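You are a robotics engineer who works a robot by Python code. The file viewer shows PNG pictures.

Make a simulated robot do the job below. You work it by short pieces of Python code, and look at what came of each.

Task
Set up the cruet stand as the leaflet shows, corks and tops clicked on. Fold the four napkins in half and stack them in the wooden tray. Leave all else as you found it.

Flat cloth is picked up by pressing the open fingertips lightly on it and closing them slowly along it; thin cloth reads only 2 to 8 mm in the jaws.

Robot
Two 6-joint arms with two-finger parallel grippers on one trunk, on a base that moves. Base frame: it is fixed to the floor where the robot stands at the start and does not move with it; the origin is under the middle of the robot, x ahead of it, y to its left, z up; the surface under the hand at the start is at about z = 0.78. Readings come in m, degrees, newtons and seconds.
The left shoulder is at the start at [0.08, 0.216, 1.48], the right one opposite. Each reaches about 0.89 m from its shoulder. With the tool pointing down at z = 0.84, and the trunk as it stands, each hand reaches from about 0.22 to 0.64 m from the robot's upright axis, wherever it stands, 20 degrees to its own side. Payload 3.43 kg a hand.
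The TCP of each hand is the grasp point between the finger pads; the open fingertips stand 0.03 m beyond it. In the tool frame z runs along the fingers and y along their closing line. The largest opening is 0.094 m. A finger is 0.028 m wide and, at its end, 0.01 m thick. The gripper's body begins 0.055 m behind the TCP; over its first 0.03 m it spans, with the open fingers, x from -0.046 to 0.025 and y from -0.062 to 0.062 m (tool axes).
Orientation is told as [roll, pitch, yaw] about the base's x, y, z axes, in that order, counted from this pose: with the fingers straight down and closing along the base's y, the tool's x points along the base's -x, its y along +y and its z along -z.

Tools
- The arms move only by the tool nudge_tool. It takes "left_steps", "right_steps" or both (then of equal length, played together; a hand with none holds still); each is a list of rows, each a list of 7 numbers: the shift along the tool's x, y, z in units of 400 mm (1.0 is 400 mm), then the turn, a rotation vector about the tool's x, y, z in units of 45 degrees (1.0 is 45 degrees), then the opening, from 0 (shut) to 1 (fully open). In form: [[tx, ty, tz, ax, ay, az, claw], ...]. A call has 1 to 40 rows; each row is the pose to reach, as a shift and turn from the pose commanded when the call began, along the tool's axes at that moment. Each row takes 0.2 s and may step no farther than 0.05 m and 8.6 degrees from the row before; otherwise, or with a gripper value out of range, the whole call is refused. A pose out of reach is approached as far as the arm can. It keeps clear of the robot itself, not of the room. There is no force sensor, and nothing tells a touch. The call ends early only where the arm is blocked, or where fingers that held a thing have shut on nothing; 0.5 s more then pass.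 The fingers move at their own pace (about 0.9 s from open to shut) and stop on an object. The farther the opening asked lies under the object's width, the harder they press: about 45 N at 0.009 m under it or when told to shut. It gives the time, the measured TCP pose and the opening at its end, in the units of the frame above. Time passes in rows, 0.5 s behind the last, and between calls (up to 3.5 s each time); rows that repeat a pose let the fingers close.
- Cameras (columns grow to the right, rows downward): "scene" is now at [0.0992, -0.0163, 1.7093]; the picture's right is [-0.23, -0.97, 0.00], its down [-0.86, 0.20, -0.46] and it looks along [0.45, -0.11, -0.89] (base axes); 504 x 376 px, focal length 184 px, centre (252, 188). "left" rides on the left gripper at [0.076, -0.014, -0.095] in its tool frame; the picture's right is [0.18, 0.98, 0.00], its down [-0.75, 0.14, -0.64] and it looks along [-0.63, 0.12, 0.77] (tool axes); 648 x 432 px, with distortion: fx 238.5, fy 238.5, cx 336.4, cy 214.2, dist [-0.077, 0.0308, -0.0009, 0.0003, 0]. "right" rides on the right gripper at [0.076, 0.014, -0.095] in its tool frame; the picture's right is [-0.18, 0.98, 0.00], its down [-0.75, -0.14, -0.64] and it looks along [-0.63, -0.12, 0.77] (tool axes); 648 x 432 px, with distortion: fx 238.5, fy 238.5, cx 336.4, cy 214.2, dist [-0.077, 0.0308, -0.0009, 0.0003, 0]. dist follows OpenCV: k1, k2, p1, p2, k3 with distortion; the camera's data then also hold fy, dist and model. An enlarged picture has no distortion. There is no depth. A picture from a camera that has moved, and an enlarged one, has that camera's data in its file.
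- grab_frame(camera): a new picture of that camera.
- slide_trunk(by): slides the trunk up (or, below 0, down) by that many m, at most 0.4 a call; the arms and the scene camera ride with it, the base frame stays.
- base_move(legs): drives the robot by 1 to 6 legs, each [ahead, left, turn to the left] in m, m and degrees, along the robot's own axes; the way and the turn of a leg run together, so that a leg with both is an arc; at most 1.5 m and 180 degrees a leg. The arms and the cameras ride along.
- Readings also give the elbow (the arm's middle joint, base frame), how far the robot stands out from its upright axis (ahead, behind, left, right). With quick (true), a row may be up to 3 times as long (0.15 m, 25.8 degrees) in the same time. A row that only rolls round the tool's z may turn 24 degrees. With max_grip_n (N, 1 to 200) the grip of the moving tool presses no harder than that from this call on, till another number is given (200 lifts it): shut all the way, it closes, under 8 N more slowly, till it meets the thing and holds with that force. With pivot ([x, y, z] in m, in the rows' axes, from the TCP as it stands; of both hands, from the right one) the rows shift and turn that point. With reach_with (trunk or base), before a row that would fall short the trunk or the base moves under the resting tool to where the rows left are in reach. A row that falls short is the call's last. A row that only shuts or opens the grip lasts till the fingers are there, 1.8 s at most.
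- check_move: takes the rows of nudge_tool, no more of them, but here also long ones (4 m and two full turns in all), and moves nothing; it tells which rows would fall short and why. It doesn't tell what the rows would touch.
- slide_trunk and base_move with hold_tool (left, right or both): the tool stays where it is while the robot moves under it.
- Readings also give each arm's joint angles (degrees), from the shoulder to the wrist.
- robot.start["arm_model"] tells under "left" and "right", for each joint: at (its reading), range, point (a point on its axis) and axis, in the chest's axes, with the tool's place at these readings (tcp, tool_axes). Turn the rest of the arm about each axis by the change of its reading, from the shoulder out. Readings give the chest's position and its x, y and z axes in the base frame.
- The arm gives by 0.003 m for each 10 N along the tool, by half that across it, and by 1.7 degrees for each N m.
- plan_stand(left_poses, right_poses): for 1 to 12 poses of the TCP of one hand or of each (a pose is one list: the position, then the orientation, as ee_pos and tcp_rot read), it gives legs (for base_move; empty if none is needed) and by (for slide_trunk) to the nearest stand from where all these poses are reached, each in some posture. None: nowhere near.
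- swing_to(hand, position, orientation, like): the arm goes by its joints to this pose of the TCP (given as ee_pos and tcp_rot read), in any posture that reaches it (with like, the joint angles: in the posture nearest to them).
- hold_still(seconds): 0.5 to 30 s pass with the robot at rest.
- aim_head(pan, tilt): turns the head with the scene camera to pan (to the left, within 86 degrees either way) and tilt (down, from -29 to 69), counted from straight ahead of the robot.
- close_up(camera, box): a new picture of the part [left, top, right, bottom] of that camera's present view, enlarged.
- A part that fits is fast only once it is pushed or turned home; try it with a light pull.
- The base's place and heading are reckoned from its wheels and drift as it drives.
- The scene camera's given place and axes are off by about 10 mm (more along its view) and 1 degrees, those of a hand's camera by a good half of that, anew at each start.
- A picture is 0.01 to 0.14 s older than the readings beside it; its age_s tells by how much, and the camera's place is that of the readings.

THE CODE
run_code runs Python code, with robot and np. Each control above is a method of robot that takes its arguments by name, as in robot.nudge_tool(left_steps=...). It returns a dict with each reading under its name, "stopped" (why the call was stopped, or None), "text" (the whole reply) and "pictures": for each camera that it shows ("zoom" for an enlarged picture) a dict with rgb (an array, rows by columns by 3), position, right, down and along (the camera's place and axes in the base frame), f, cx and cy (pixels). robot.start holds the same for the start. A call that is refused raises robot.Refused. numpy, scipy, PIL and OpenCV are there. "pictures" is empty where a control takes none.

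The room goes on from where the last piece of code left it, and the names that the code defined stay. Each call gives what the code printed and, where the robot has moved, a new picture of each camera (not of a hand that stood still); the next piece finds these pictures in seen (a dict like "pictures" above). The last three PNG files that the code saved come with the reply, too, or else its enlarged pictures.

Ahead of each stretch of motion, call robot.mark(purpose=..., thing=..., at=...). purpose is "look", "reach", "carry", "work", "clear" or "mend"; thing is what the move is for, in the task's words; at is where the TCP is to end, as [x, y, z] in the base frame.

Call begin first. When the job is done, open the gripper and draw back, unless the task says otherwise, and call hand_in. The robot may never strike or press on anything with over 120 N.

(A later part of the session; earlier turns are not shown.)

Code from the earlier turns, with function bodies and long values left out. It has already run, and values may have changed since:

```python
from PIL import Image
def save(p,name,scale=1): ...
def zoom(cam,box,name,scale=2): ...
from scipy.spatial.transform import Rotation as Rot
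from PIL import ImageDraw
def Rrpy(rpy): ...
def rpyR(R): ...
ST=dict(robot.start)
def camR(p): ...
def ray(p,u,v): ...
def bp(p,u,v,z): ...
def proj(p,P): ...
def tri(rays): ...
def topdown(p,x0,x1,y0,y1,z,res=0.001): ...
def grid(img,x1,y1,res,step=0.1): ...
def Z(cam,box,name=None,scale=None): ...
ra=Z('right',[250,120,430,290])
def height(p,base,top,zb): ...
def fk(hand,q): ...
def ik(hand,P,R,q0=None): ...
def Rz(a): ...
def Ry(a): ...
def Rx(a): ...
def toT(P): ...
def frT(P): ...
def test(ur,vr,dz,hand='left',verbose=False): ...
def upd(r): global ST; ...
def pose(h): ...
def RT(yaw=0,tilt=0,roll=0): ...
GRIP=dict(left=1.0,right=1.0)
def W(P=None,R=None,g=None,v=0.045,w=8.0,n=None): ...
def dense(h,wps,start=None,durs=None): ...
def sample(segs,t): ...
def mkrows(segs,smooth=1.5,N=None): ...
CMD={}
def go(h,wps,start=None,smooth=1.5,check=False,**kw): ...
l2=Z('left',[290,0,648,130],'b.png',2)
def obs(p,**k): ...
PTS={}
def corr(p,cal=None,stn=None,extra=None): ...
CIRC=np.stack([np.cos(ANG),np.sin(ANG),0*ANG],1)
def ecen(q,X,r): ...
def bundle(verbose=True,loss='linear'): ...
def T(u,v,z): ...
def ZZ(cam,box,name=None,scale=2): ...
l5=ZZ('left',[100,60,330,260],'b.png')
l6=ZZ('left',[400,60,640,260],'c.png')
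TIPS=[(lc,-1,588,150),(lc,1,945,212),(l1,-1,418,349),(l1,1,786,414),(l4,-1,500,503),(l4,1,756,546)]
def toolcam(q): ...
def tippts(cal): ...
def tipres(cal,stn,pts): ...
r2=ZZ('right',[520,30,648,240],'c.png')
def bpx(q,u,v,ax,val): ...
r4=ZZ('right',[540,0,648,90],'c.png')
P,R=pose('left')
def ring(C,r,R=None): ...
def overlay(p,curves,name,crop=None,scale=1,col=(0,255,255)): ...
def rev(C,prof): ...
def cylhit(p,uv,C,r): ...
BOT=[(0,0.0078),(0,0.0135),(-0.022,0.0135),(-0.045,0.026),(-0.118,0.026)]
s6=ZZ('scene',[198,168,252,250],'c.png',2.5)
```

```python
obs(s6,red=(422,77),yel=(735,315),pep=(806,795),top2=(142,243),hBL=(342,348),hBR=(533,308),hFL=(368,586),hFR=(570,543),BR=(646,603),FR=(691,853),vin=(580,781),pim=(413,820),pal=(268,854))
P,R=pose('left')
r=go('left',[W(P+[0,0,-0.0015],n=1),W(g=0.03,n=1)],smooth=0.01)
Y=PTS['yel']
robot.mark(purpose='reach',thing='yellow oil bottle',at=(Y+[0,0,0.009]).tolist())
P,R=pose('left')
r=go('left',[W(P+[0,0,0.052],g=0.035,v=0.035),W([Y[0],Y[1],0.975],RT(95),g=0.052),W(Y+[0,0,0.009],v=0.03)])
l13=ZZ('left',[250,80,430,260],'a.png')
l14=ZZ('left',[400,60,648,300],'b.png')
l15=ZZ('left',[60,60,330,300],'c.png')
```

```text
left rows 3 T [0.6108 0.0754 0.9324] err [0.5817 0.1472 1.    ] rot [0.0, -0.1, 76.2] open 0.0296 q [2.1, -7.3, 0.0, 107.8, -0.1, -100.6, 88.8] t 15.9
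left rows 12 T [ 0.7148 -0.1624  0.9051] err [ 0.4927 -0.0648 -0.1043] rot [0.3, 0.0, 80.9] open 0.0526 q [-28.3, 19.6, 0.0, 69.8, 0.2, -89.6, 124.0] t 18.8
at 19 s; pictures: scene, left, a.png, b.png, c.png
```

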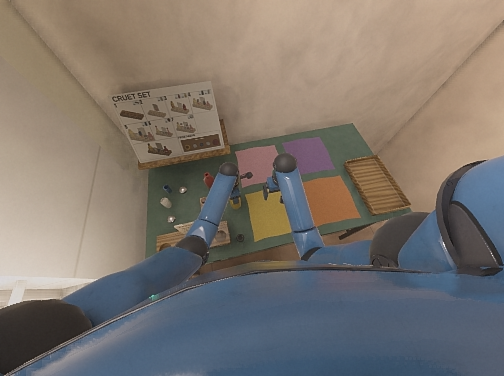

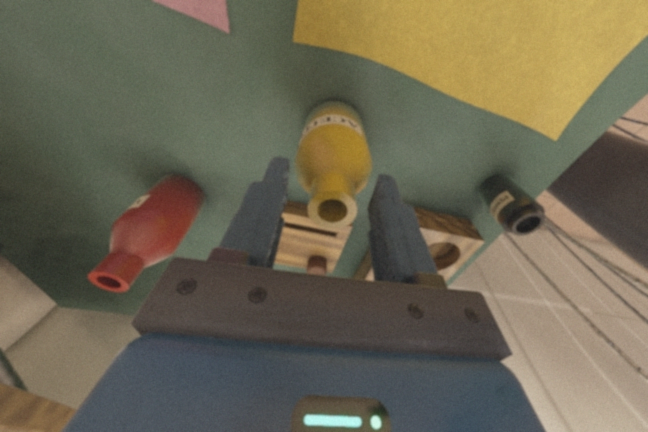

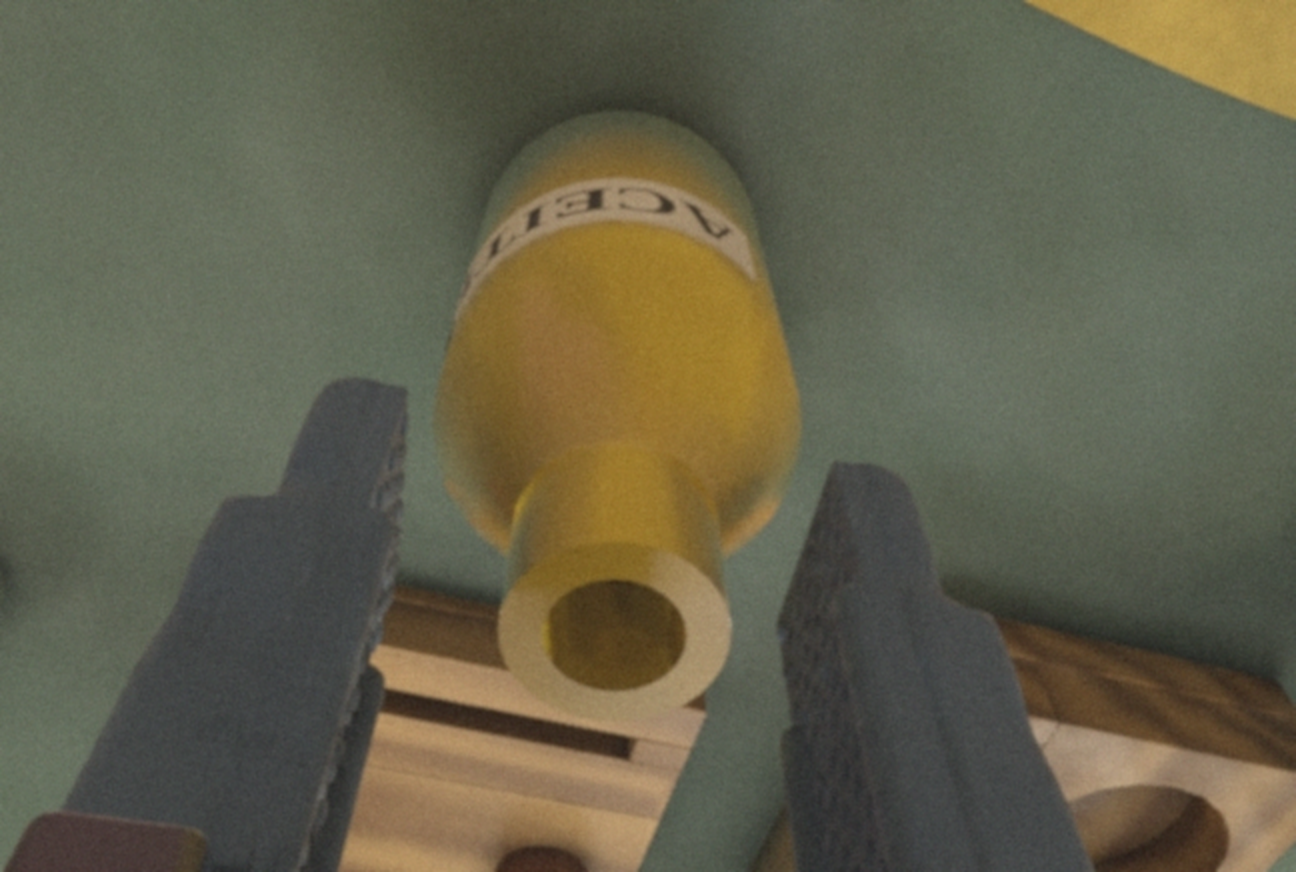

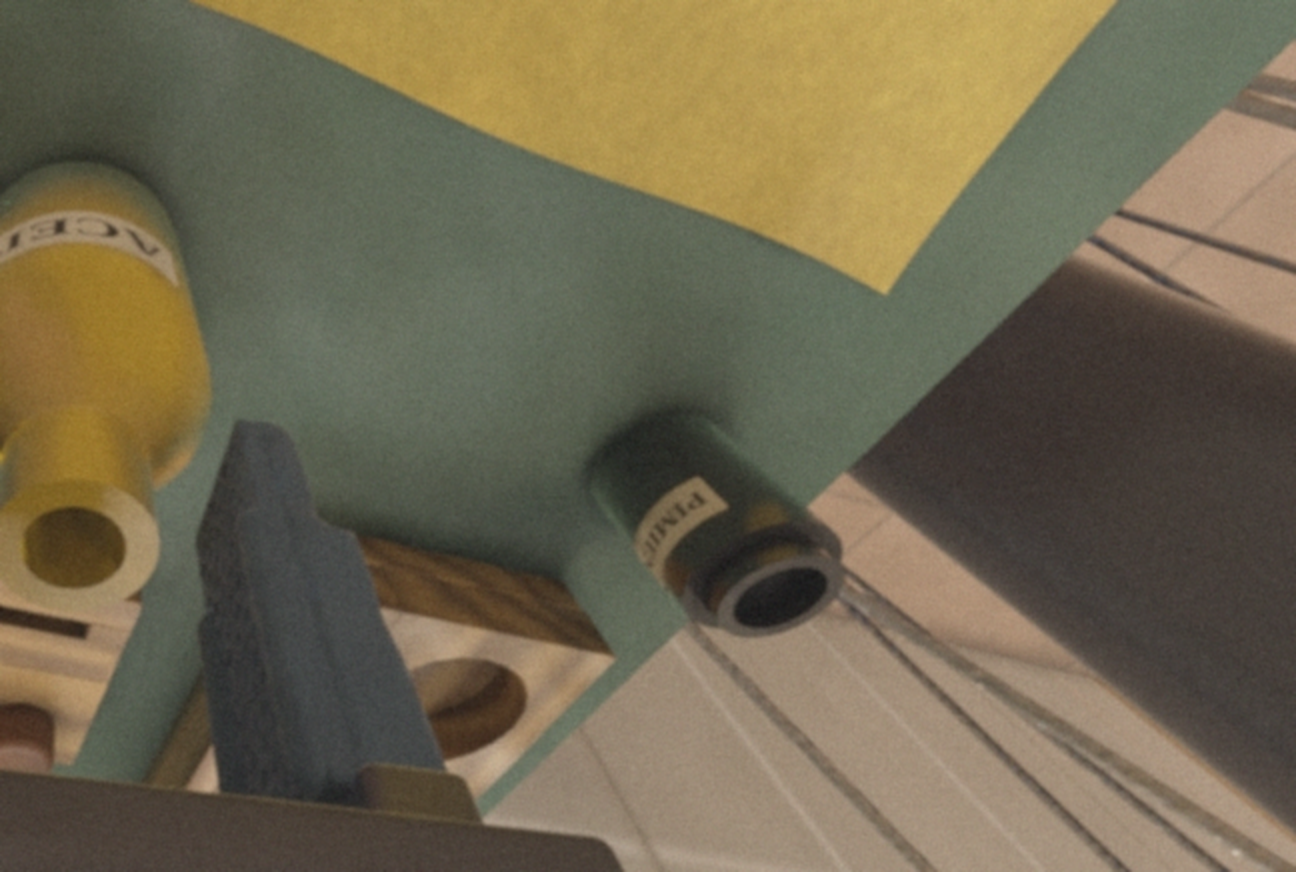

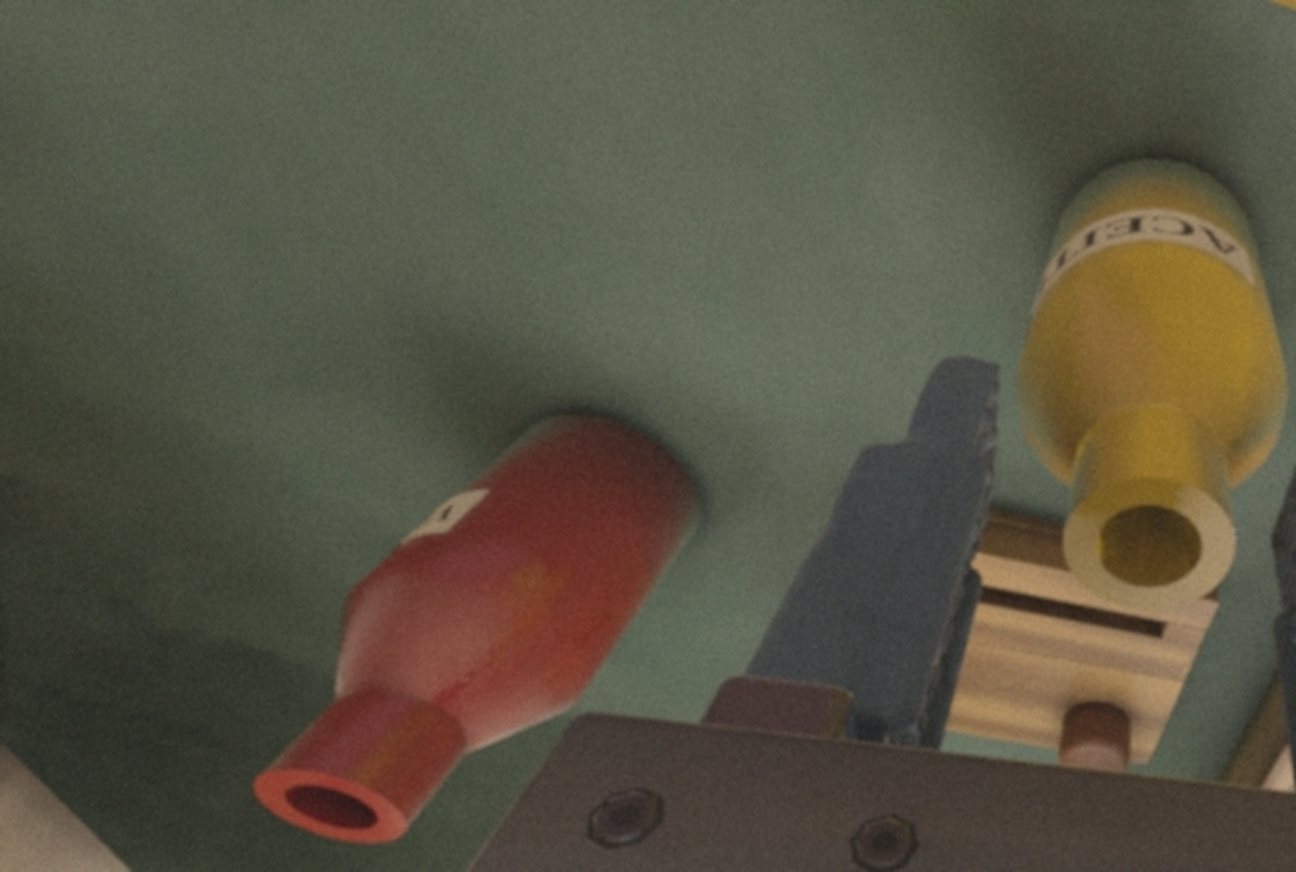

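```python
obs(l13,yel=(615,632))
obs(l14,pep=(781,595),FR=(613,655))
obs(l15,red=(331,806),hFR=(1218,602),hFL=(1146,763))
TIPS+=[(l13,-1,406,390),(l13,1,836,463)]
bundle(['yel','red','pep','ace','vin','sal','pim','pal','salt','cup','top1','top2'])
def intool(X,h='left'):
    P,R=pose(h); return R.T@(X-P)
print('in tool',intool(PTS['yel'])*1000)
for uv in [(750,260),(705,220),(648,200),(580,200),(535,215),(500,243)]: print('yel',cylhit(l13,uv,PTS['yel'],0.0262))
for uv in [(488,490),(447,533)]: print('red',cylhit(l15,uv,PTS['red'],0.0262))
for uv in [(699,477),(727,508),(693,500),(665,528),(650,550)]: print('pep',cylhit(l14,uv,PTS['pep'],0.0185))
SHK=[(0,0.0105),(0,0.0142),(-0.008,0.0142),(-0.008,0.018),(-0.061,0.018)]
overlay(l14,rev(PTS['pep'],SHK),'a.png',crop=(550,380,900,680),scale=3)
overlay(l6,rev(PTS['salt'],SHK)+rev(PTS['top1'],[(-0.005,0.0195),(-0.018,0.0195)]),'b.png',crop=(500,270,1000,870),scale=1.6)
overlay(s6,[ring(PTS[n],r) for n,r in [('vin',.0275),('pim',.0195),('pal',.0158)]],'c.png',crop=(200,680,700,930),scale=2.5)
```

```text
rms px 1.0700816257351309
 out 3 pep [-4.3758  2.1276]
 out 6 cN [3.3669 2.3429]
 out 9 hFR [-3.6536 -2.7042]
left [ 4.1371 -5.2409 -1.543 ] [-0.066  -0.0783 -0.0755] sd [0.3 0.6 0.6] [0.08 0.11 0.1 ]
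right [ 0.3328 -2.6442 -2.988 ] [-0.1699 -0.4153 -0.541 ] sd [0.9 1.  1. ] [0.13 0.14 0.13]
scene [2.1562 2.1085 6.9333] [ 0.194  -0.8174 -0.728 ] sd [2.1 2.1 2.1] [0.13 0.13 0.12]
stn 0 [-0.4457  1.3967  0.72  ] [-0.0089  0.0137 -0.4321]
stn 1 [ 0.0167 -0.3861  0.0975] [-0.0062 -0.0301  0.0273]
ace [0.5536 0.2002 0.8131] [0.8 0.9 1. ]
cup [0.8804 0.188  0.827 ] [1.5 1.  1.5]
pal [0.5549 0.0694 0.8131] [0.6 0.6 1. ]
pep [ 0.5214 -0.1519  0.8398] [0.6 0.6 0.9]
pim [0.5552 0.0092 0.8131] [0.5 0.5 0.9]
red [ 0.8624 -0.047   0.8961] [0.6 0.5 0.8]
sal [0.5537 0.1294 0.8131] [0.7 0.7 1. ]
salt [0.795  0.1948 0.8398] [0.9 0.8 0.9]
top1 [0.7074 0.1807 0.7955] [0.7 0.8 1.1]
top2 [0.8661 0.1117 0.7955] [1.  0.7 1.1]
vin [ 0.5558 -0.061   0.8131] [0.5 0.5 1. ]
yel [ 0.7131 -0.1632  0.8961] [0.4 0.4 0.8]
in tool [0.5963 1.6766 9.0519]
yel (np.float64(-133.6), np.float64(0.8141), np.True_)
yel (np.float64(-107.7), np.float64(0.8197), np.True_)
yel (np.float64(-86.3), np.float64(0.8219), np.True_)
yel (np.float64(-63.5), np.float64(0.8222), np.True_)
yel (np.float64(-47.3), np.float64(0.8217), np.True_)
yel (np.float64(-32.6), np.float64(0.8232), np.True_)
red (np.float64(-69.2), np.float64(0.8156), np.True_)
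red (np.float64(-72.2), np.float64(0.8342), np.True_)
pep (np.float64(-44.5), np.float64(0.8076), np.True_)
pep (np.float64(-42.8), np.float64(0.8217), np.True_)
pep (np.float64(-29.0), np.float64(0.8143), np.True_)
pep (np.float64(1.3), np.float64(0.8159), np.True_)
pep (np.float64(27.5), np.float64(0.8153), np.True_)
at 19 s; pictures: a.png, b.png, c.png
```

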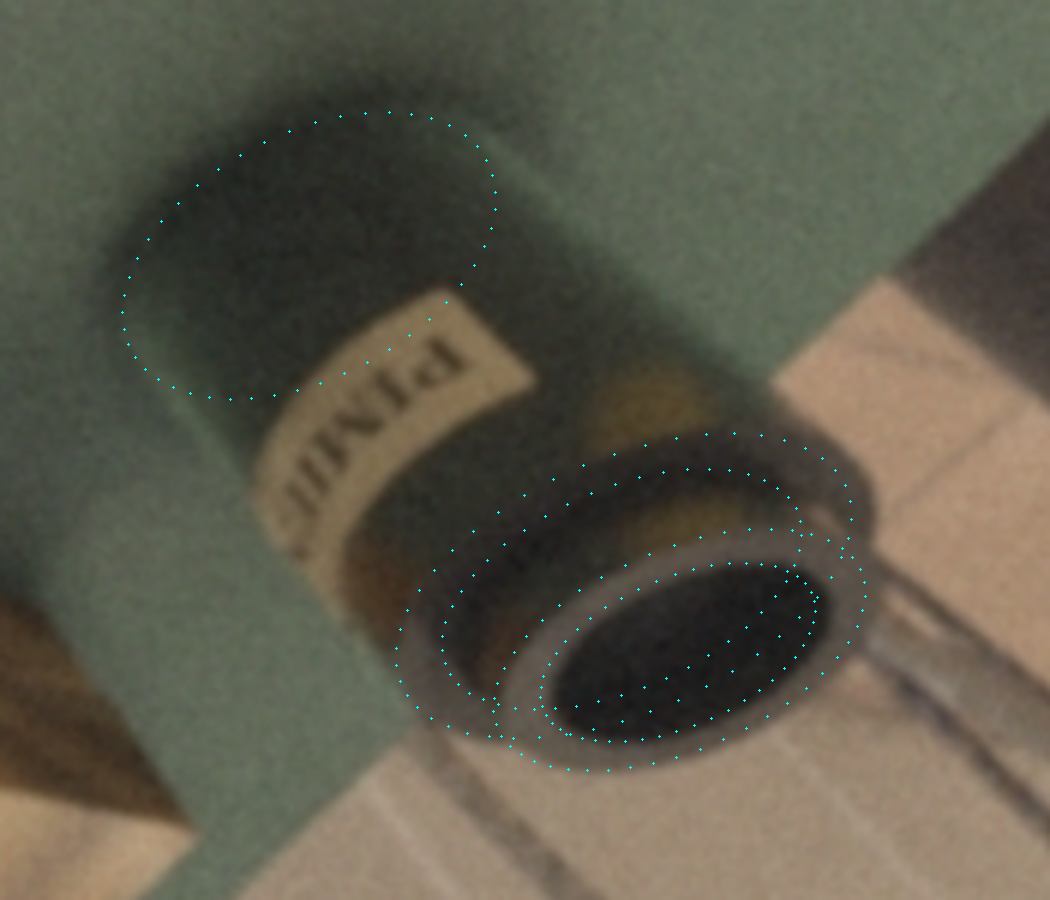

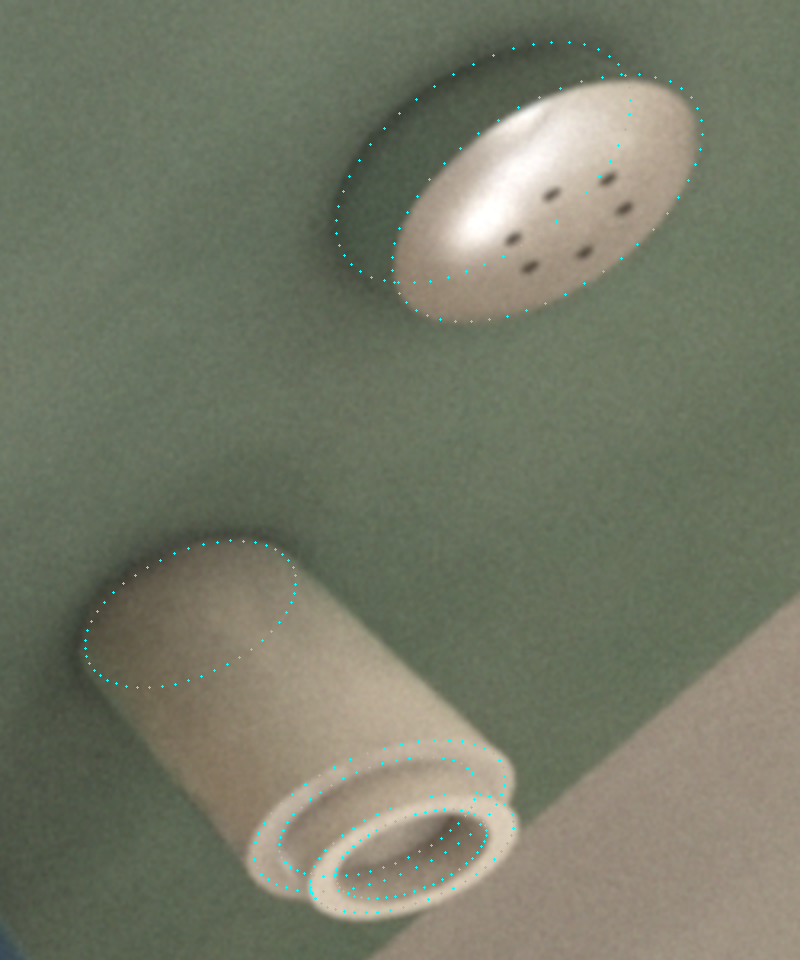

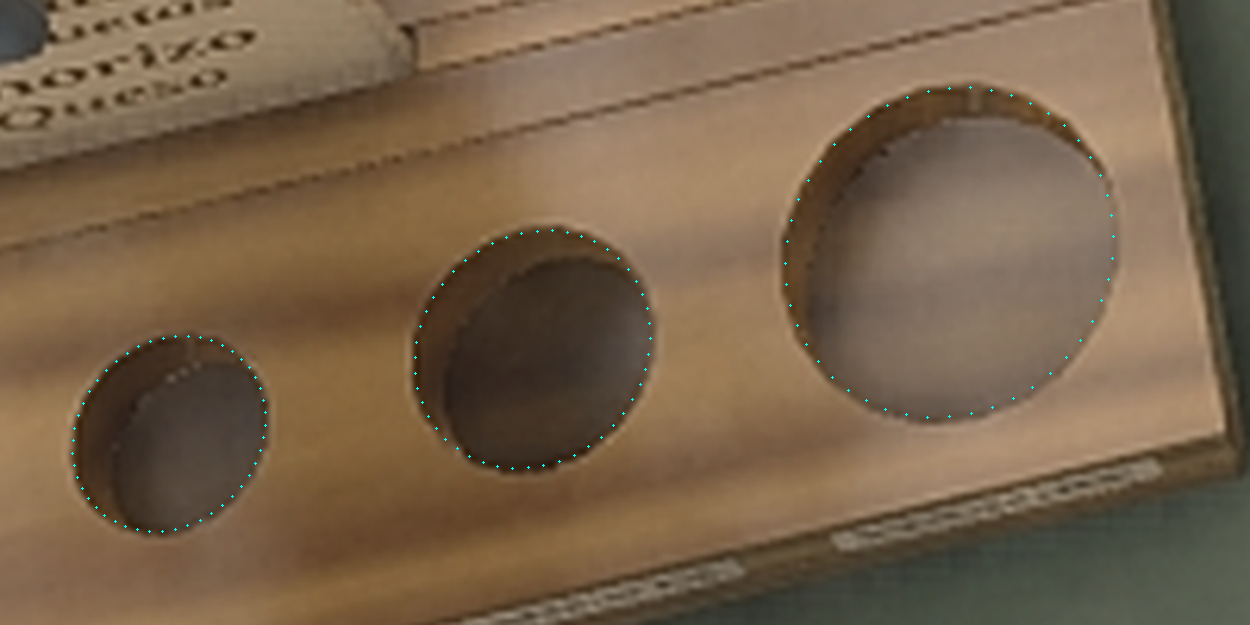

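```python
BOT=[(0,0.0081),(0,0.0134),(-0.0215,0.0134),(-0.045,0.0264),(-0.118,0.0264)]
def grip(h,P,force,R=None,pre=None):
    P0,R0_=pose(h); R=R0_ if R is None else R
    Rs=R0_; sh=list(Rs.T@(np.array(P)-P0)/0.4); rv=list(np.degrees(Rot.from_matrix(Rs.T@R).as_rotvec())/45)
    g=GRIP[h] if pre is None else pre/0.094
    rows=[[float(x) for x in sh+rv+[g]],[float(x) for x in sh+rv+[0.0]]]
    r=upd(robot.nudge_tool(**{h+'_steps':rows},max_grip_n=force)); GRIP[h]=0.0
    print('grip',toT(pose(h)[0]),ST[h+'_opening'],ST['clock']); return ST[h+'_opening']
o=grip('left',PTS['yel']+[0,0,0.009],22,pre=0.042)
assert 0.022<o<0.033
A=PTS['ace']
robot.mark(purpose='carry',thing='yellow oil bottle',at=[A[0],A[1],0.92])
P,R=pose('left')
r=go('left',[W(P+[0,0,0.065],RT(88),v=0.035),W(T(0.695,0.05,0.972),RT(35)),W(T(0.66,0.175,0.972),RT(0)),W([A[0],A[1],0.968],RT(-29)),W([A[0],A[1],0.947],v=0.015)])
l16=ZZ('left',[240,60,440,260],'a.png')
s7=ZZ('scene',[140,200,210,262],'b.png',2.5)
```

```text
grip [ 0.7132 -0.1633  0.9067] 0.0285 21.0
left rows 20 T [0.553  0.2005 0.9461] err [-0.5775  0.3132 -0.9   ] rot [-0.2, -0.1, -43.3] open 0.0261 q [28.7, -10.9, 0.0, 113.7, 0.2, -102.9, -57.2] t 25.3
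at 25 s; pictures: scene, left, a.png, b.png
```

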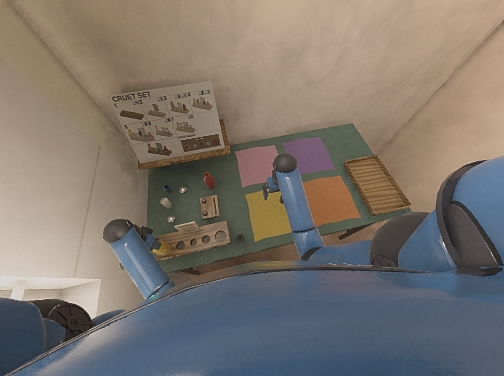

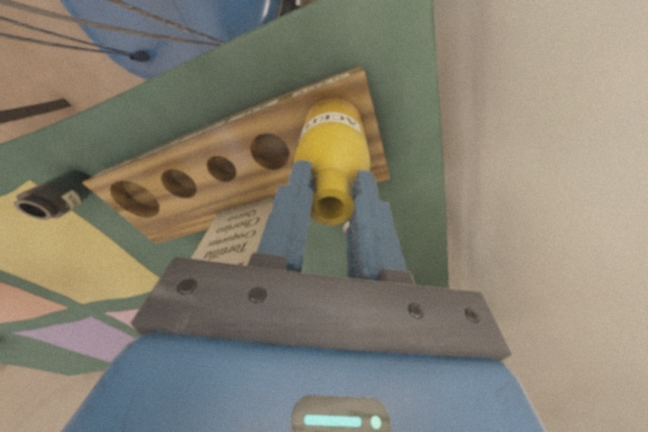

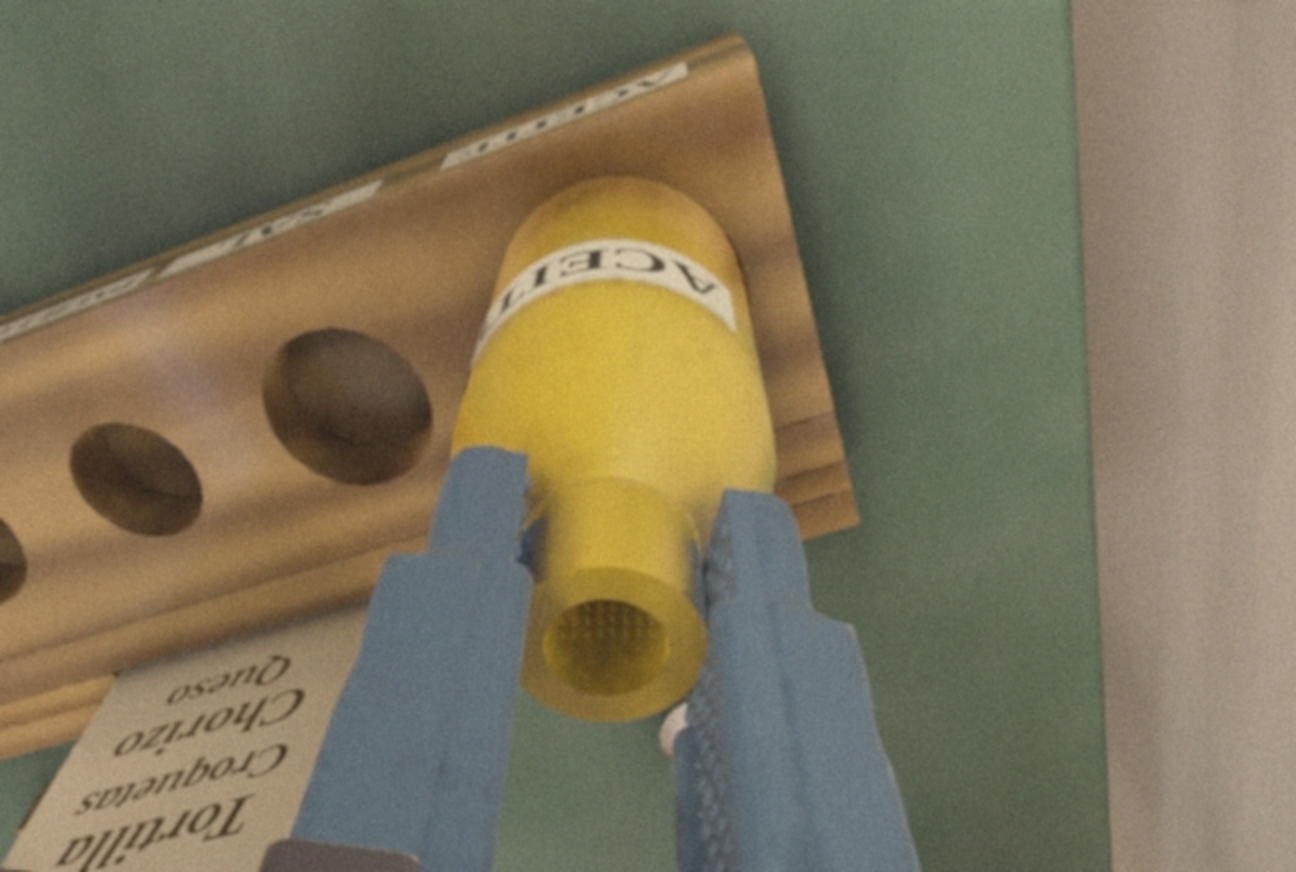

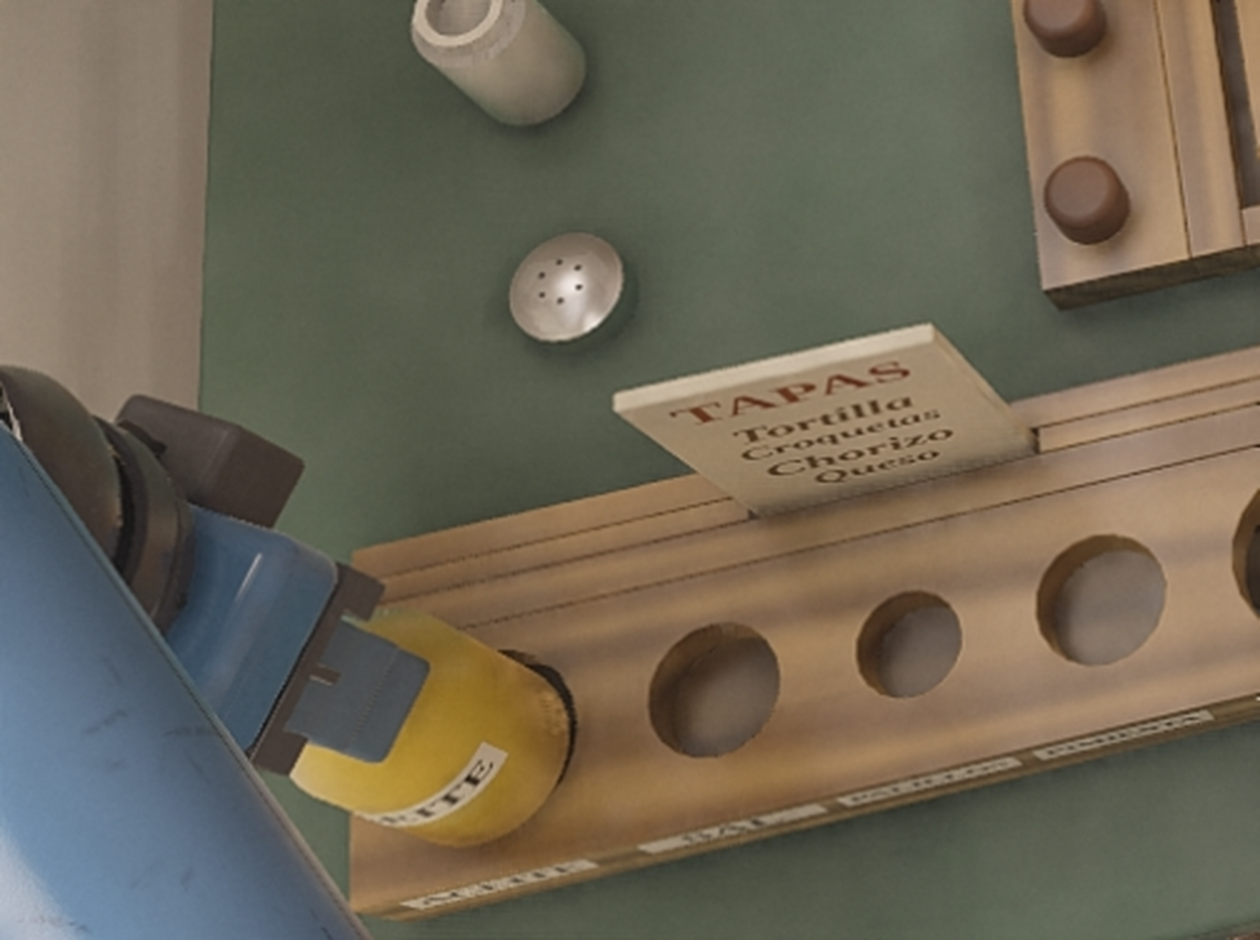

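```python
obs(l16,sal=(347,406),pal=(136,479),BL=(859,524),FL=(753,54))
obs(s7,sal=(714,690),pal=(909,644),pim=(1101,599),top1=(560,281),hFL=(1042,290),BL=(353,551),FL=(349,912))
bundle(['ace','sal','pal','pim','vin'])
P,R=pose('left'); t16=toolcam(corr(l16))
for z in (0.009,0.011,0.013): print(bpx(t16,606,646,2,z)*1000)
def held(prof,off,h='left',Rl=None):
    P,R=pose(h); return [ring(P+R@np.array([off[0],off[1],off[2]-dz]),r,R) for dz,r in prof]
cur=held(BOT,[0,0,0.0105])
overlay(l16,cur,'a.png',crop=(400,130,850,760),scale=1.6)
im=overlay(s7,cur,None,crop=(250,550,650,900),scale=3); 
d=ImageDraw.Draw(im)
for a in (proj(corr(s7),ring(PTS['ace'],0.028))-[250,550])*3: d.ellipse([a[0]-1,a[1]-1,a[0]+1,a[1]+1],fill=(255,0,0))
im.save('b.png'); print(toT(P),toT(P+R@[0,0,0.1285]))
```

```text
rms px 1.0637591023268702
 out 3 pep [-4.3965  2.0332]
 out 6 cN [3.2734 2.3113]
 out 9 hFR [-3.7197 -2.7053]
 out 21 sal [-4.3045  1.118 ]
left [ 4.3741 -5.0111 -1.503 ] [-0.0444 -0.2403  0.0396] sd [0.3 0.6 0.6] [0.08 0.08 0.08]
right [ 0.8588 -3.0758 -3.5774] [-0.1694 -0.5382 -0.4026] sd [0.8 1.  1. ] [0.13 0.13 0.11]
scene [0.7248 2.2866 7.7157] [ 0.1819 -0.7206 -0.5647] sd [1.9 2.  1.5] [0.12 0.12 0.09]
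stn 0 [1.1373 1.6911 0.5292] [-0.0099  0.0185 -0.4443]
stn 1 [ 0.1994 -0.2099  0.0446] [-0.013  -0.025   0.0151]
ace [0.555  0.2001 0.8135] [0.6 0.6 0.8]
pal [0.5557 0.0696 0.8135] [0.4 0.4 0.8]
pim [0.5559 0.0094 0.8136] [0.4 0.3 0.8]
sal [0.555  0.1296 0.8136] [0.4 0.4 0.8]
vin [ 0.5562 -0.0606  0.8135] [0.5 0.4 0.8]
[ 0.7811 -0.5991  9.    ]
[-0.7847 -0.3821 11.    ]
[-2.3505 -0.1652 13.    ]
[0.553  0.2005 0.9461] [0.553  0.2    0.8176]
at 25 s; pictures: a.png, b.png
```

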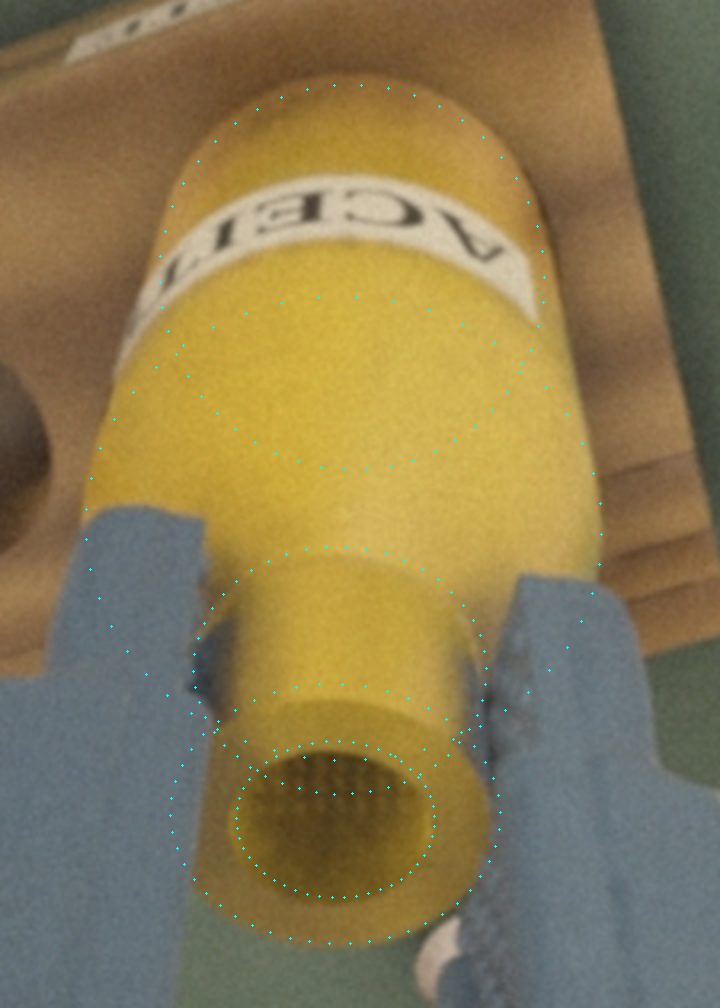

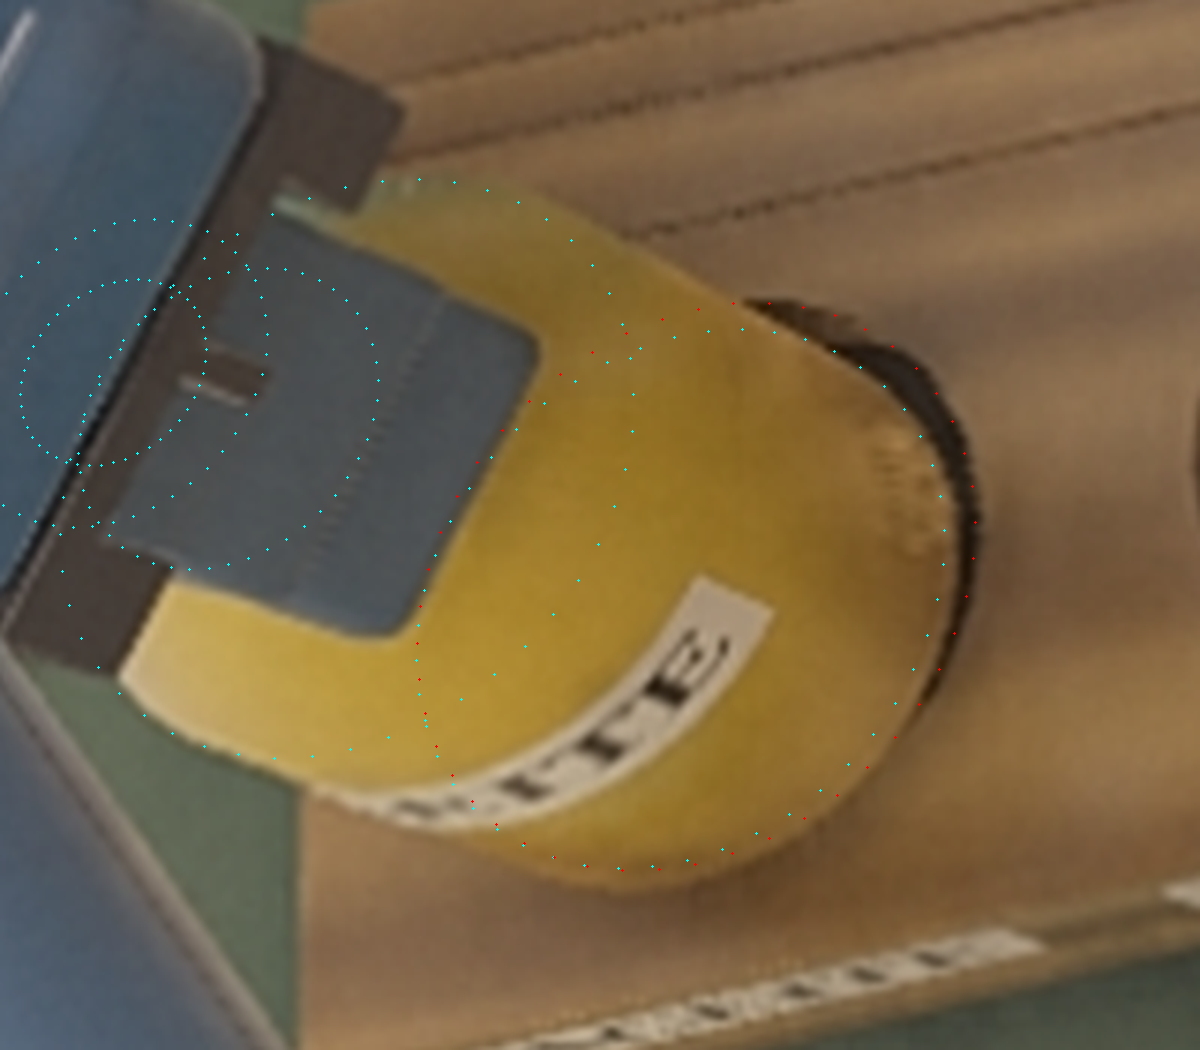

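```python
P,R=pose('left'); d=T(0.0033,0,0)
r=go('left',[W(P+d,n=1.5),W(P+d+[0,0,-0.011],v=0.004),W(P+d+[0,0,-0.0255],v=0.008)],smooth=0.6)
l17=ZZ('left',[240,60,440,260],'a.png')
s8=ZZ('scene',[140,215,190,255],'b.png',2.5)
```

```text
left rows 7 T [0.5558 0.2008 0.9252] err [-0.4874  0.2991  4.6   ] rot [0.1, -0.4, -43.2] open 0.0261 q [28.6, -10.7, 0.0, 109.6, 0.3, -98.6, -57.0] t 27.1
at 27 s; pictures: scene, left, a.png, b.png
```

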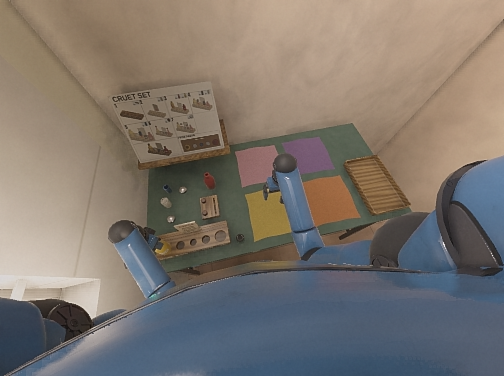

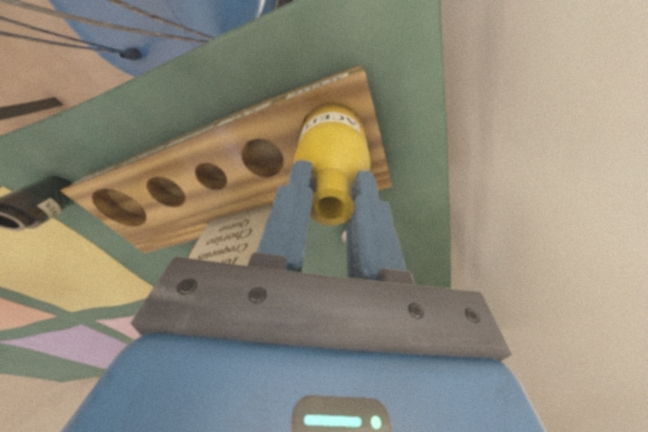

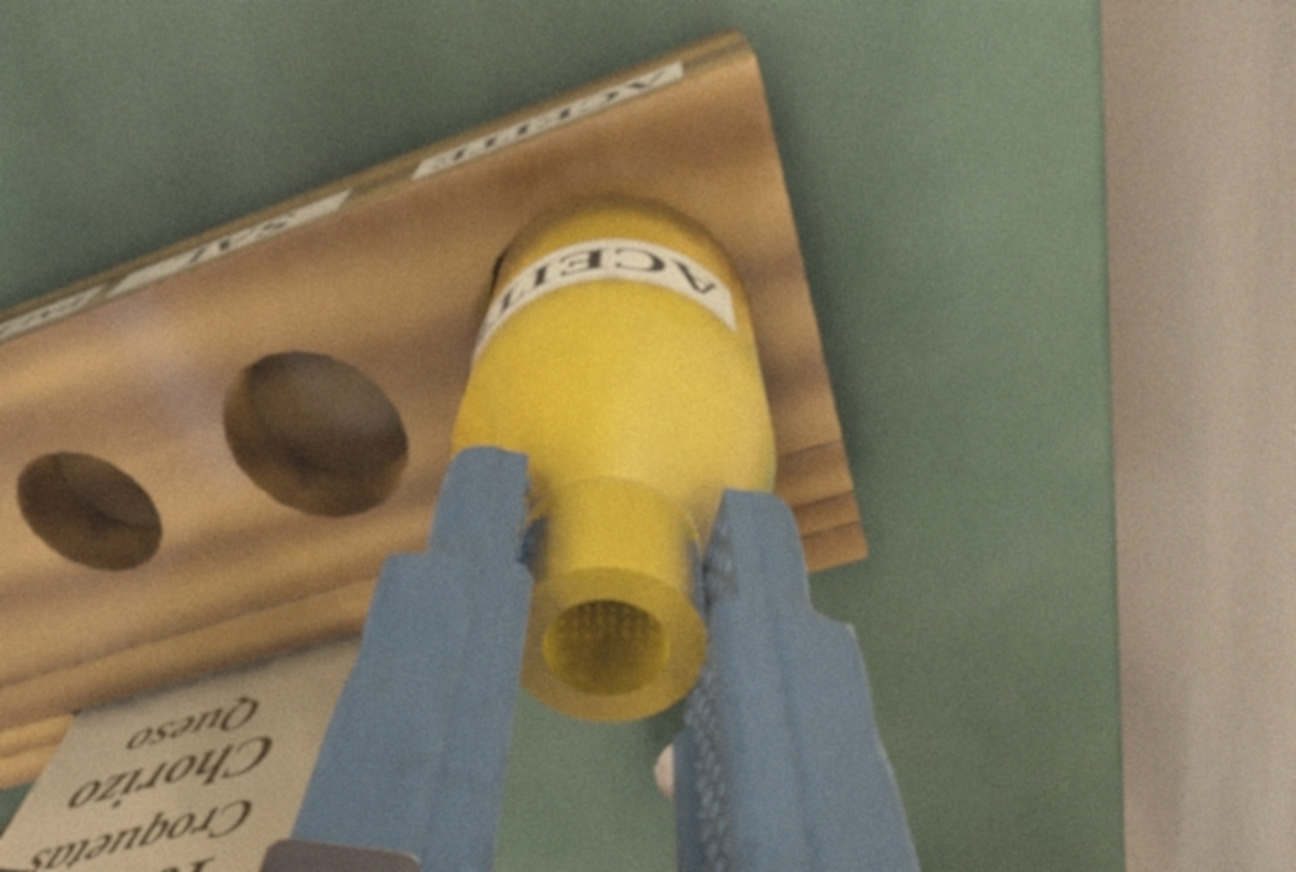

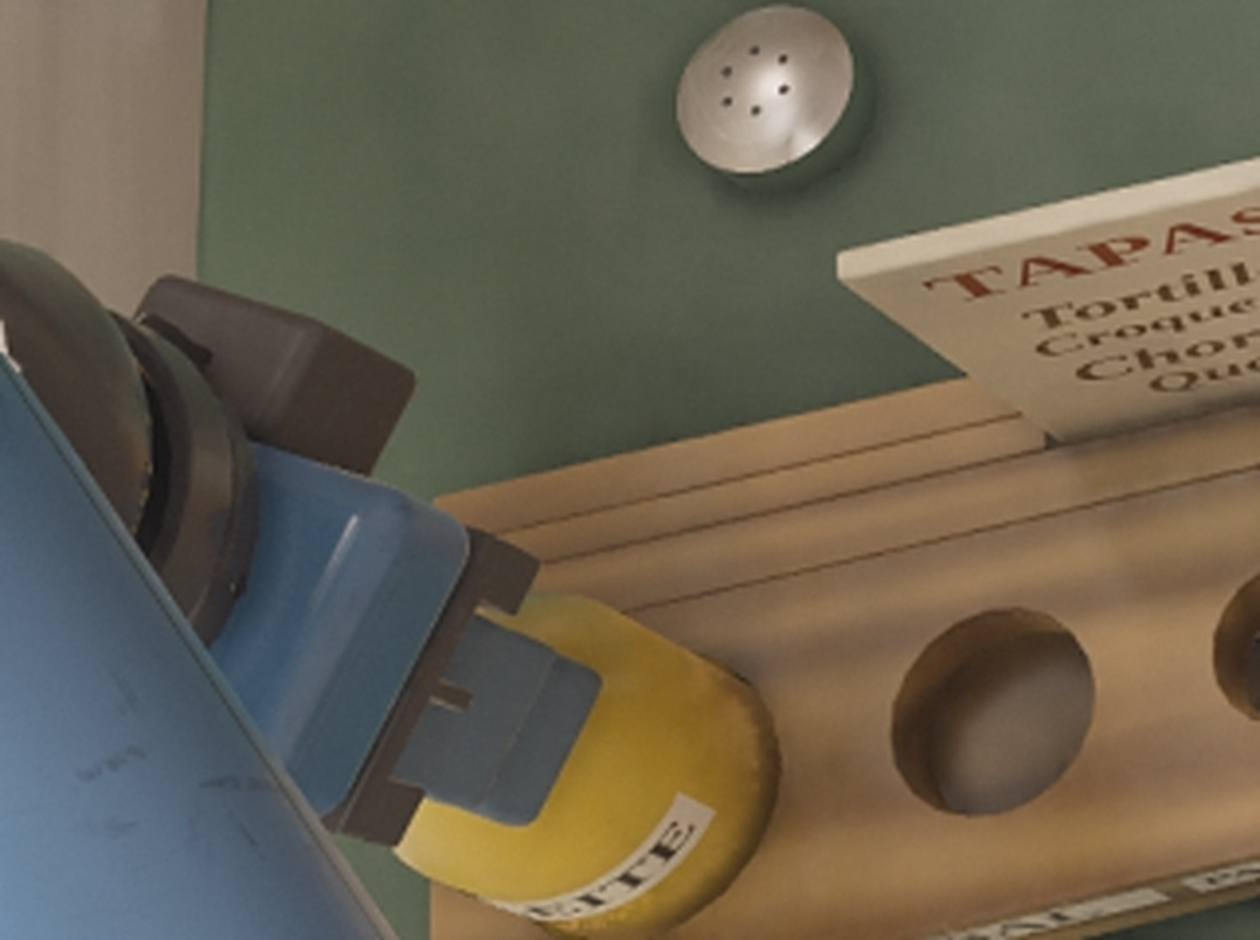

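```python
cur=[]
for n,r_ in [('ace',.028),('sal',.02),('pal',.0163),('pim',.02)]:
    cur+= [ring(PTS[n],r_),ring(PTS[n]-[0,0,0.0168],r_)]
overlay(l2,cur,'a.png',crop=(380,0,1260,320),scale=1.5)
```

```text
at 27 s; pictures: a.png
```

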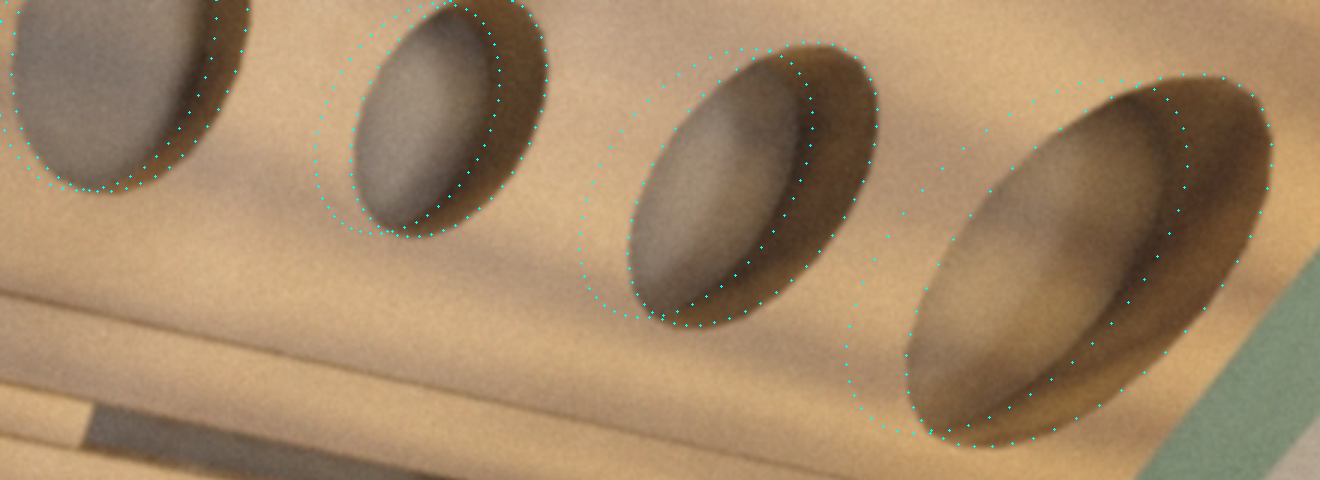

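```python
def chk(h,P,R,dz=0,q0=None):
    C=np.array(ST['chest position'])+[0,0,dz]; Rc=np.array(ST['chest axes']).T
    q,e,m=ik(h,Rc.T@(np.array(P)-C),Rc.T@R,q0); return np.round(q,1),round(e*1000,1),round(m,1)
Rd=PTS['red']
for dz in (0,-0.02,-0.04):
    print(dz,chk('left',Rd+[0,0,0.012],RT(-88),dz),chk('left',[*PTS['vin'][:2],0.968],RT(89),dz))
    print('  salt',chk('left',PTS['salt']+[0,0,0.0],RT(-90),dz),'cup',chk('left',PTS['cup']+[0,0,0.01],RT(0,18),dz),'top2',chk('left',PTS['top2']+[0,0,0.015],RT(0,0),dz),chk('left',PTS['top2']+[0,0,0.015],RT(0,12),dz))
P,R=pose('left')
wp=[W(P+[0,0,0.0],n=0.7),W(g=0.045,n=1.5),W(P+[0,0,0.045],v=0.035),W(T(0.68,0.15,0.98),RT(-50),g=0.052),W([Rd[0],Rd[1],0.965],RT(-88)),W(Rd+[0,0,0.012],v=0.03)]
go('left',wp,start=CMD['left'],check=True);
```

```text
0 (array([-10.9,  47.5,   0. ,  21.1,   0.1, -68.7, -76.6]), 0.0, np.float64(19.1)) (array([ -25.6,  -10.3,    0. ,  117. ,    0.1, -106.7,  115.2]), 0.0, np.float64(8.3))
  salt (array([  15. ,   34.3,    0. ,   32.8,    0. ,  -67.2, -104.5]), 0.0, np.float64(30.8)) cup (array([ 13.6,  43.6,   0. ,  12.5,   6.4, -37.4, -17.4]), 11.1, np.float64(10.5)) top2 (array([  5.1,  43.6,   0. ,  12.5,   0. , -49.4,  -4.5]), 40.9, np.float64(10.5)) (array([  5.4,  41.8,   0. ,  12.5,   1.5, -39.8,  -5.9]), 18.7, np.float64(10.5))
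-0.02 (array([-10.8,  42.7,   0. ,  34.4,   0.1, -77.2, -76.6]), 0.0, np.float64(32.4)) (array([ -25.6,   -9.6,    0. ,  120. ,    0.1, -110.4,  115.2]), 0.0, np.float64(4.6))
  salt (array([  15. ,   31. ,    0. ,   42.6,    0. ,  -73.8, -104.5]), 0.0, np.float64(40.6)) cup (array([ 13.7,  44.4,   0. ,  14.4,   6.1, -41.5, -17.1]), 0.0, np.float64(12.4)) top2 (array([  5.1,  45.1,   0. ,  12.5,   0. , -52.5,  -4.6]), 30.6, np.float64(10.5)) (array([  5.4,  43.4,   0. ,  12.5,   1.5, -42.9,  -5.9]), 7.2, np.float64(10.5))
-0.04 (array([-10.8,  40.6,   0. ,  42.1,   0.1, -82.8, -76.6]), 0.0, np.float64(32.2)) (array([ -25.6,   -8.7,    0. ,  122.9,    0.1, -114.2,  115.2]), 0.0, np.float64(0.8))
  salt (array([  15. ,   29.1,    0. ,   49.8,    0. ,  -79. , -104.5]), 0.0, np.float64(36.0)) cup (array([ 13.7,  36.4,   0. ,  34.4,   5.1, -53.4, -15.5]), 0.0, np.float64(32.4)) top2 (array([  5.1,  46.7,   0. ,  12.5,   0. , -55.7,  -4.6]), 20.7, np.float64(10.5)) (array([  5.4,  38.9,   0. ,  25.3,   1.3, -52.4,  -5.6]), 0.0, np.float64(23.3))
16 every row is in reach
at 27 s; pictures: scene
```

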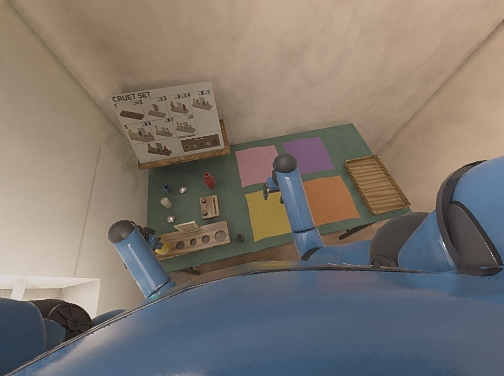

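```python
robot.mark(purpose='clear',thing='yellow oil bottle',at=(P+[0,0,0.045]).tolist())
r=go('left',[W(P+[0,0,-0.0005],n=1),W(g=0.045,n=1)],start=CMD['left'],smooth=0.01)
robot.mark(purpose='reach',thing='red vinegar bottle',at=(Rd+[0,0,0.012]).tolist())
P,R=pose('left')
r=go('left',[W(P+[0,0,0.048],v=0.035),W(T(0.68,0.15,0.98),RT(-50),g=0.052),W([Rd[0],Rd[1],0.965],RT(-88)),W(Rd+[0,0,0.012],v=0.03)])
l18=ZZ('left',[250,80,430,260],'a.png')
l19=ZZ('left',[0,0,648,330],'b.png')
s9=ZZ('scene',[140,205,250,262],'c.png',2.5)
```

```text
left rows 3 T [0.556  0.2012 0.9229] err [ 0.1927  0.4614 -1.8   ] rot [-0.1, 0.1, -43.2] open 0.0452 q [28.4, -10.7, 0.0, 109.4, 0.0, -98.8, -56.8] t 28.2
left rows 14 T [ 0.8629 -0.0478  0.91  ] err [ 0.5802 -0.0994  1.561 ] rot [0.3, 0.1, -102.1] open 0.0523 q [-11.0, 44.9, 0.0, 27.0, -0.2, -71.6, -76.3] t 31.4
at 31 s; pictures: scene, left, a.png, b.png, c.png
```

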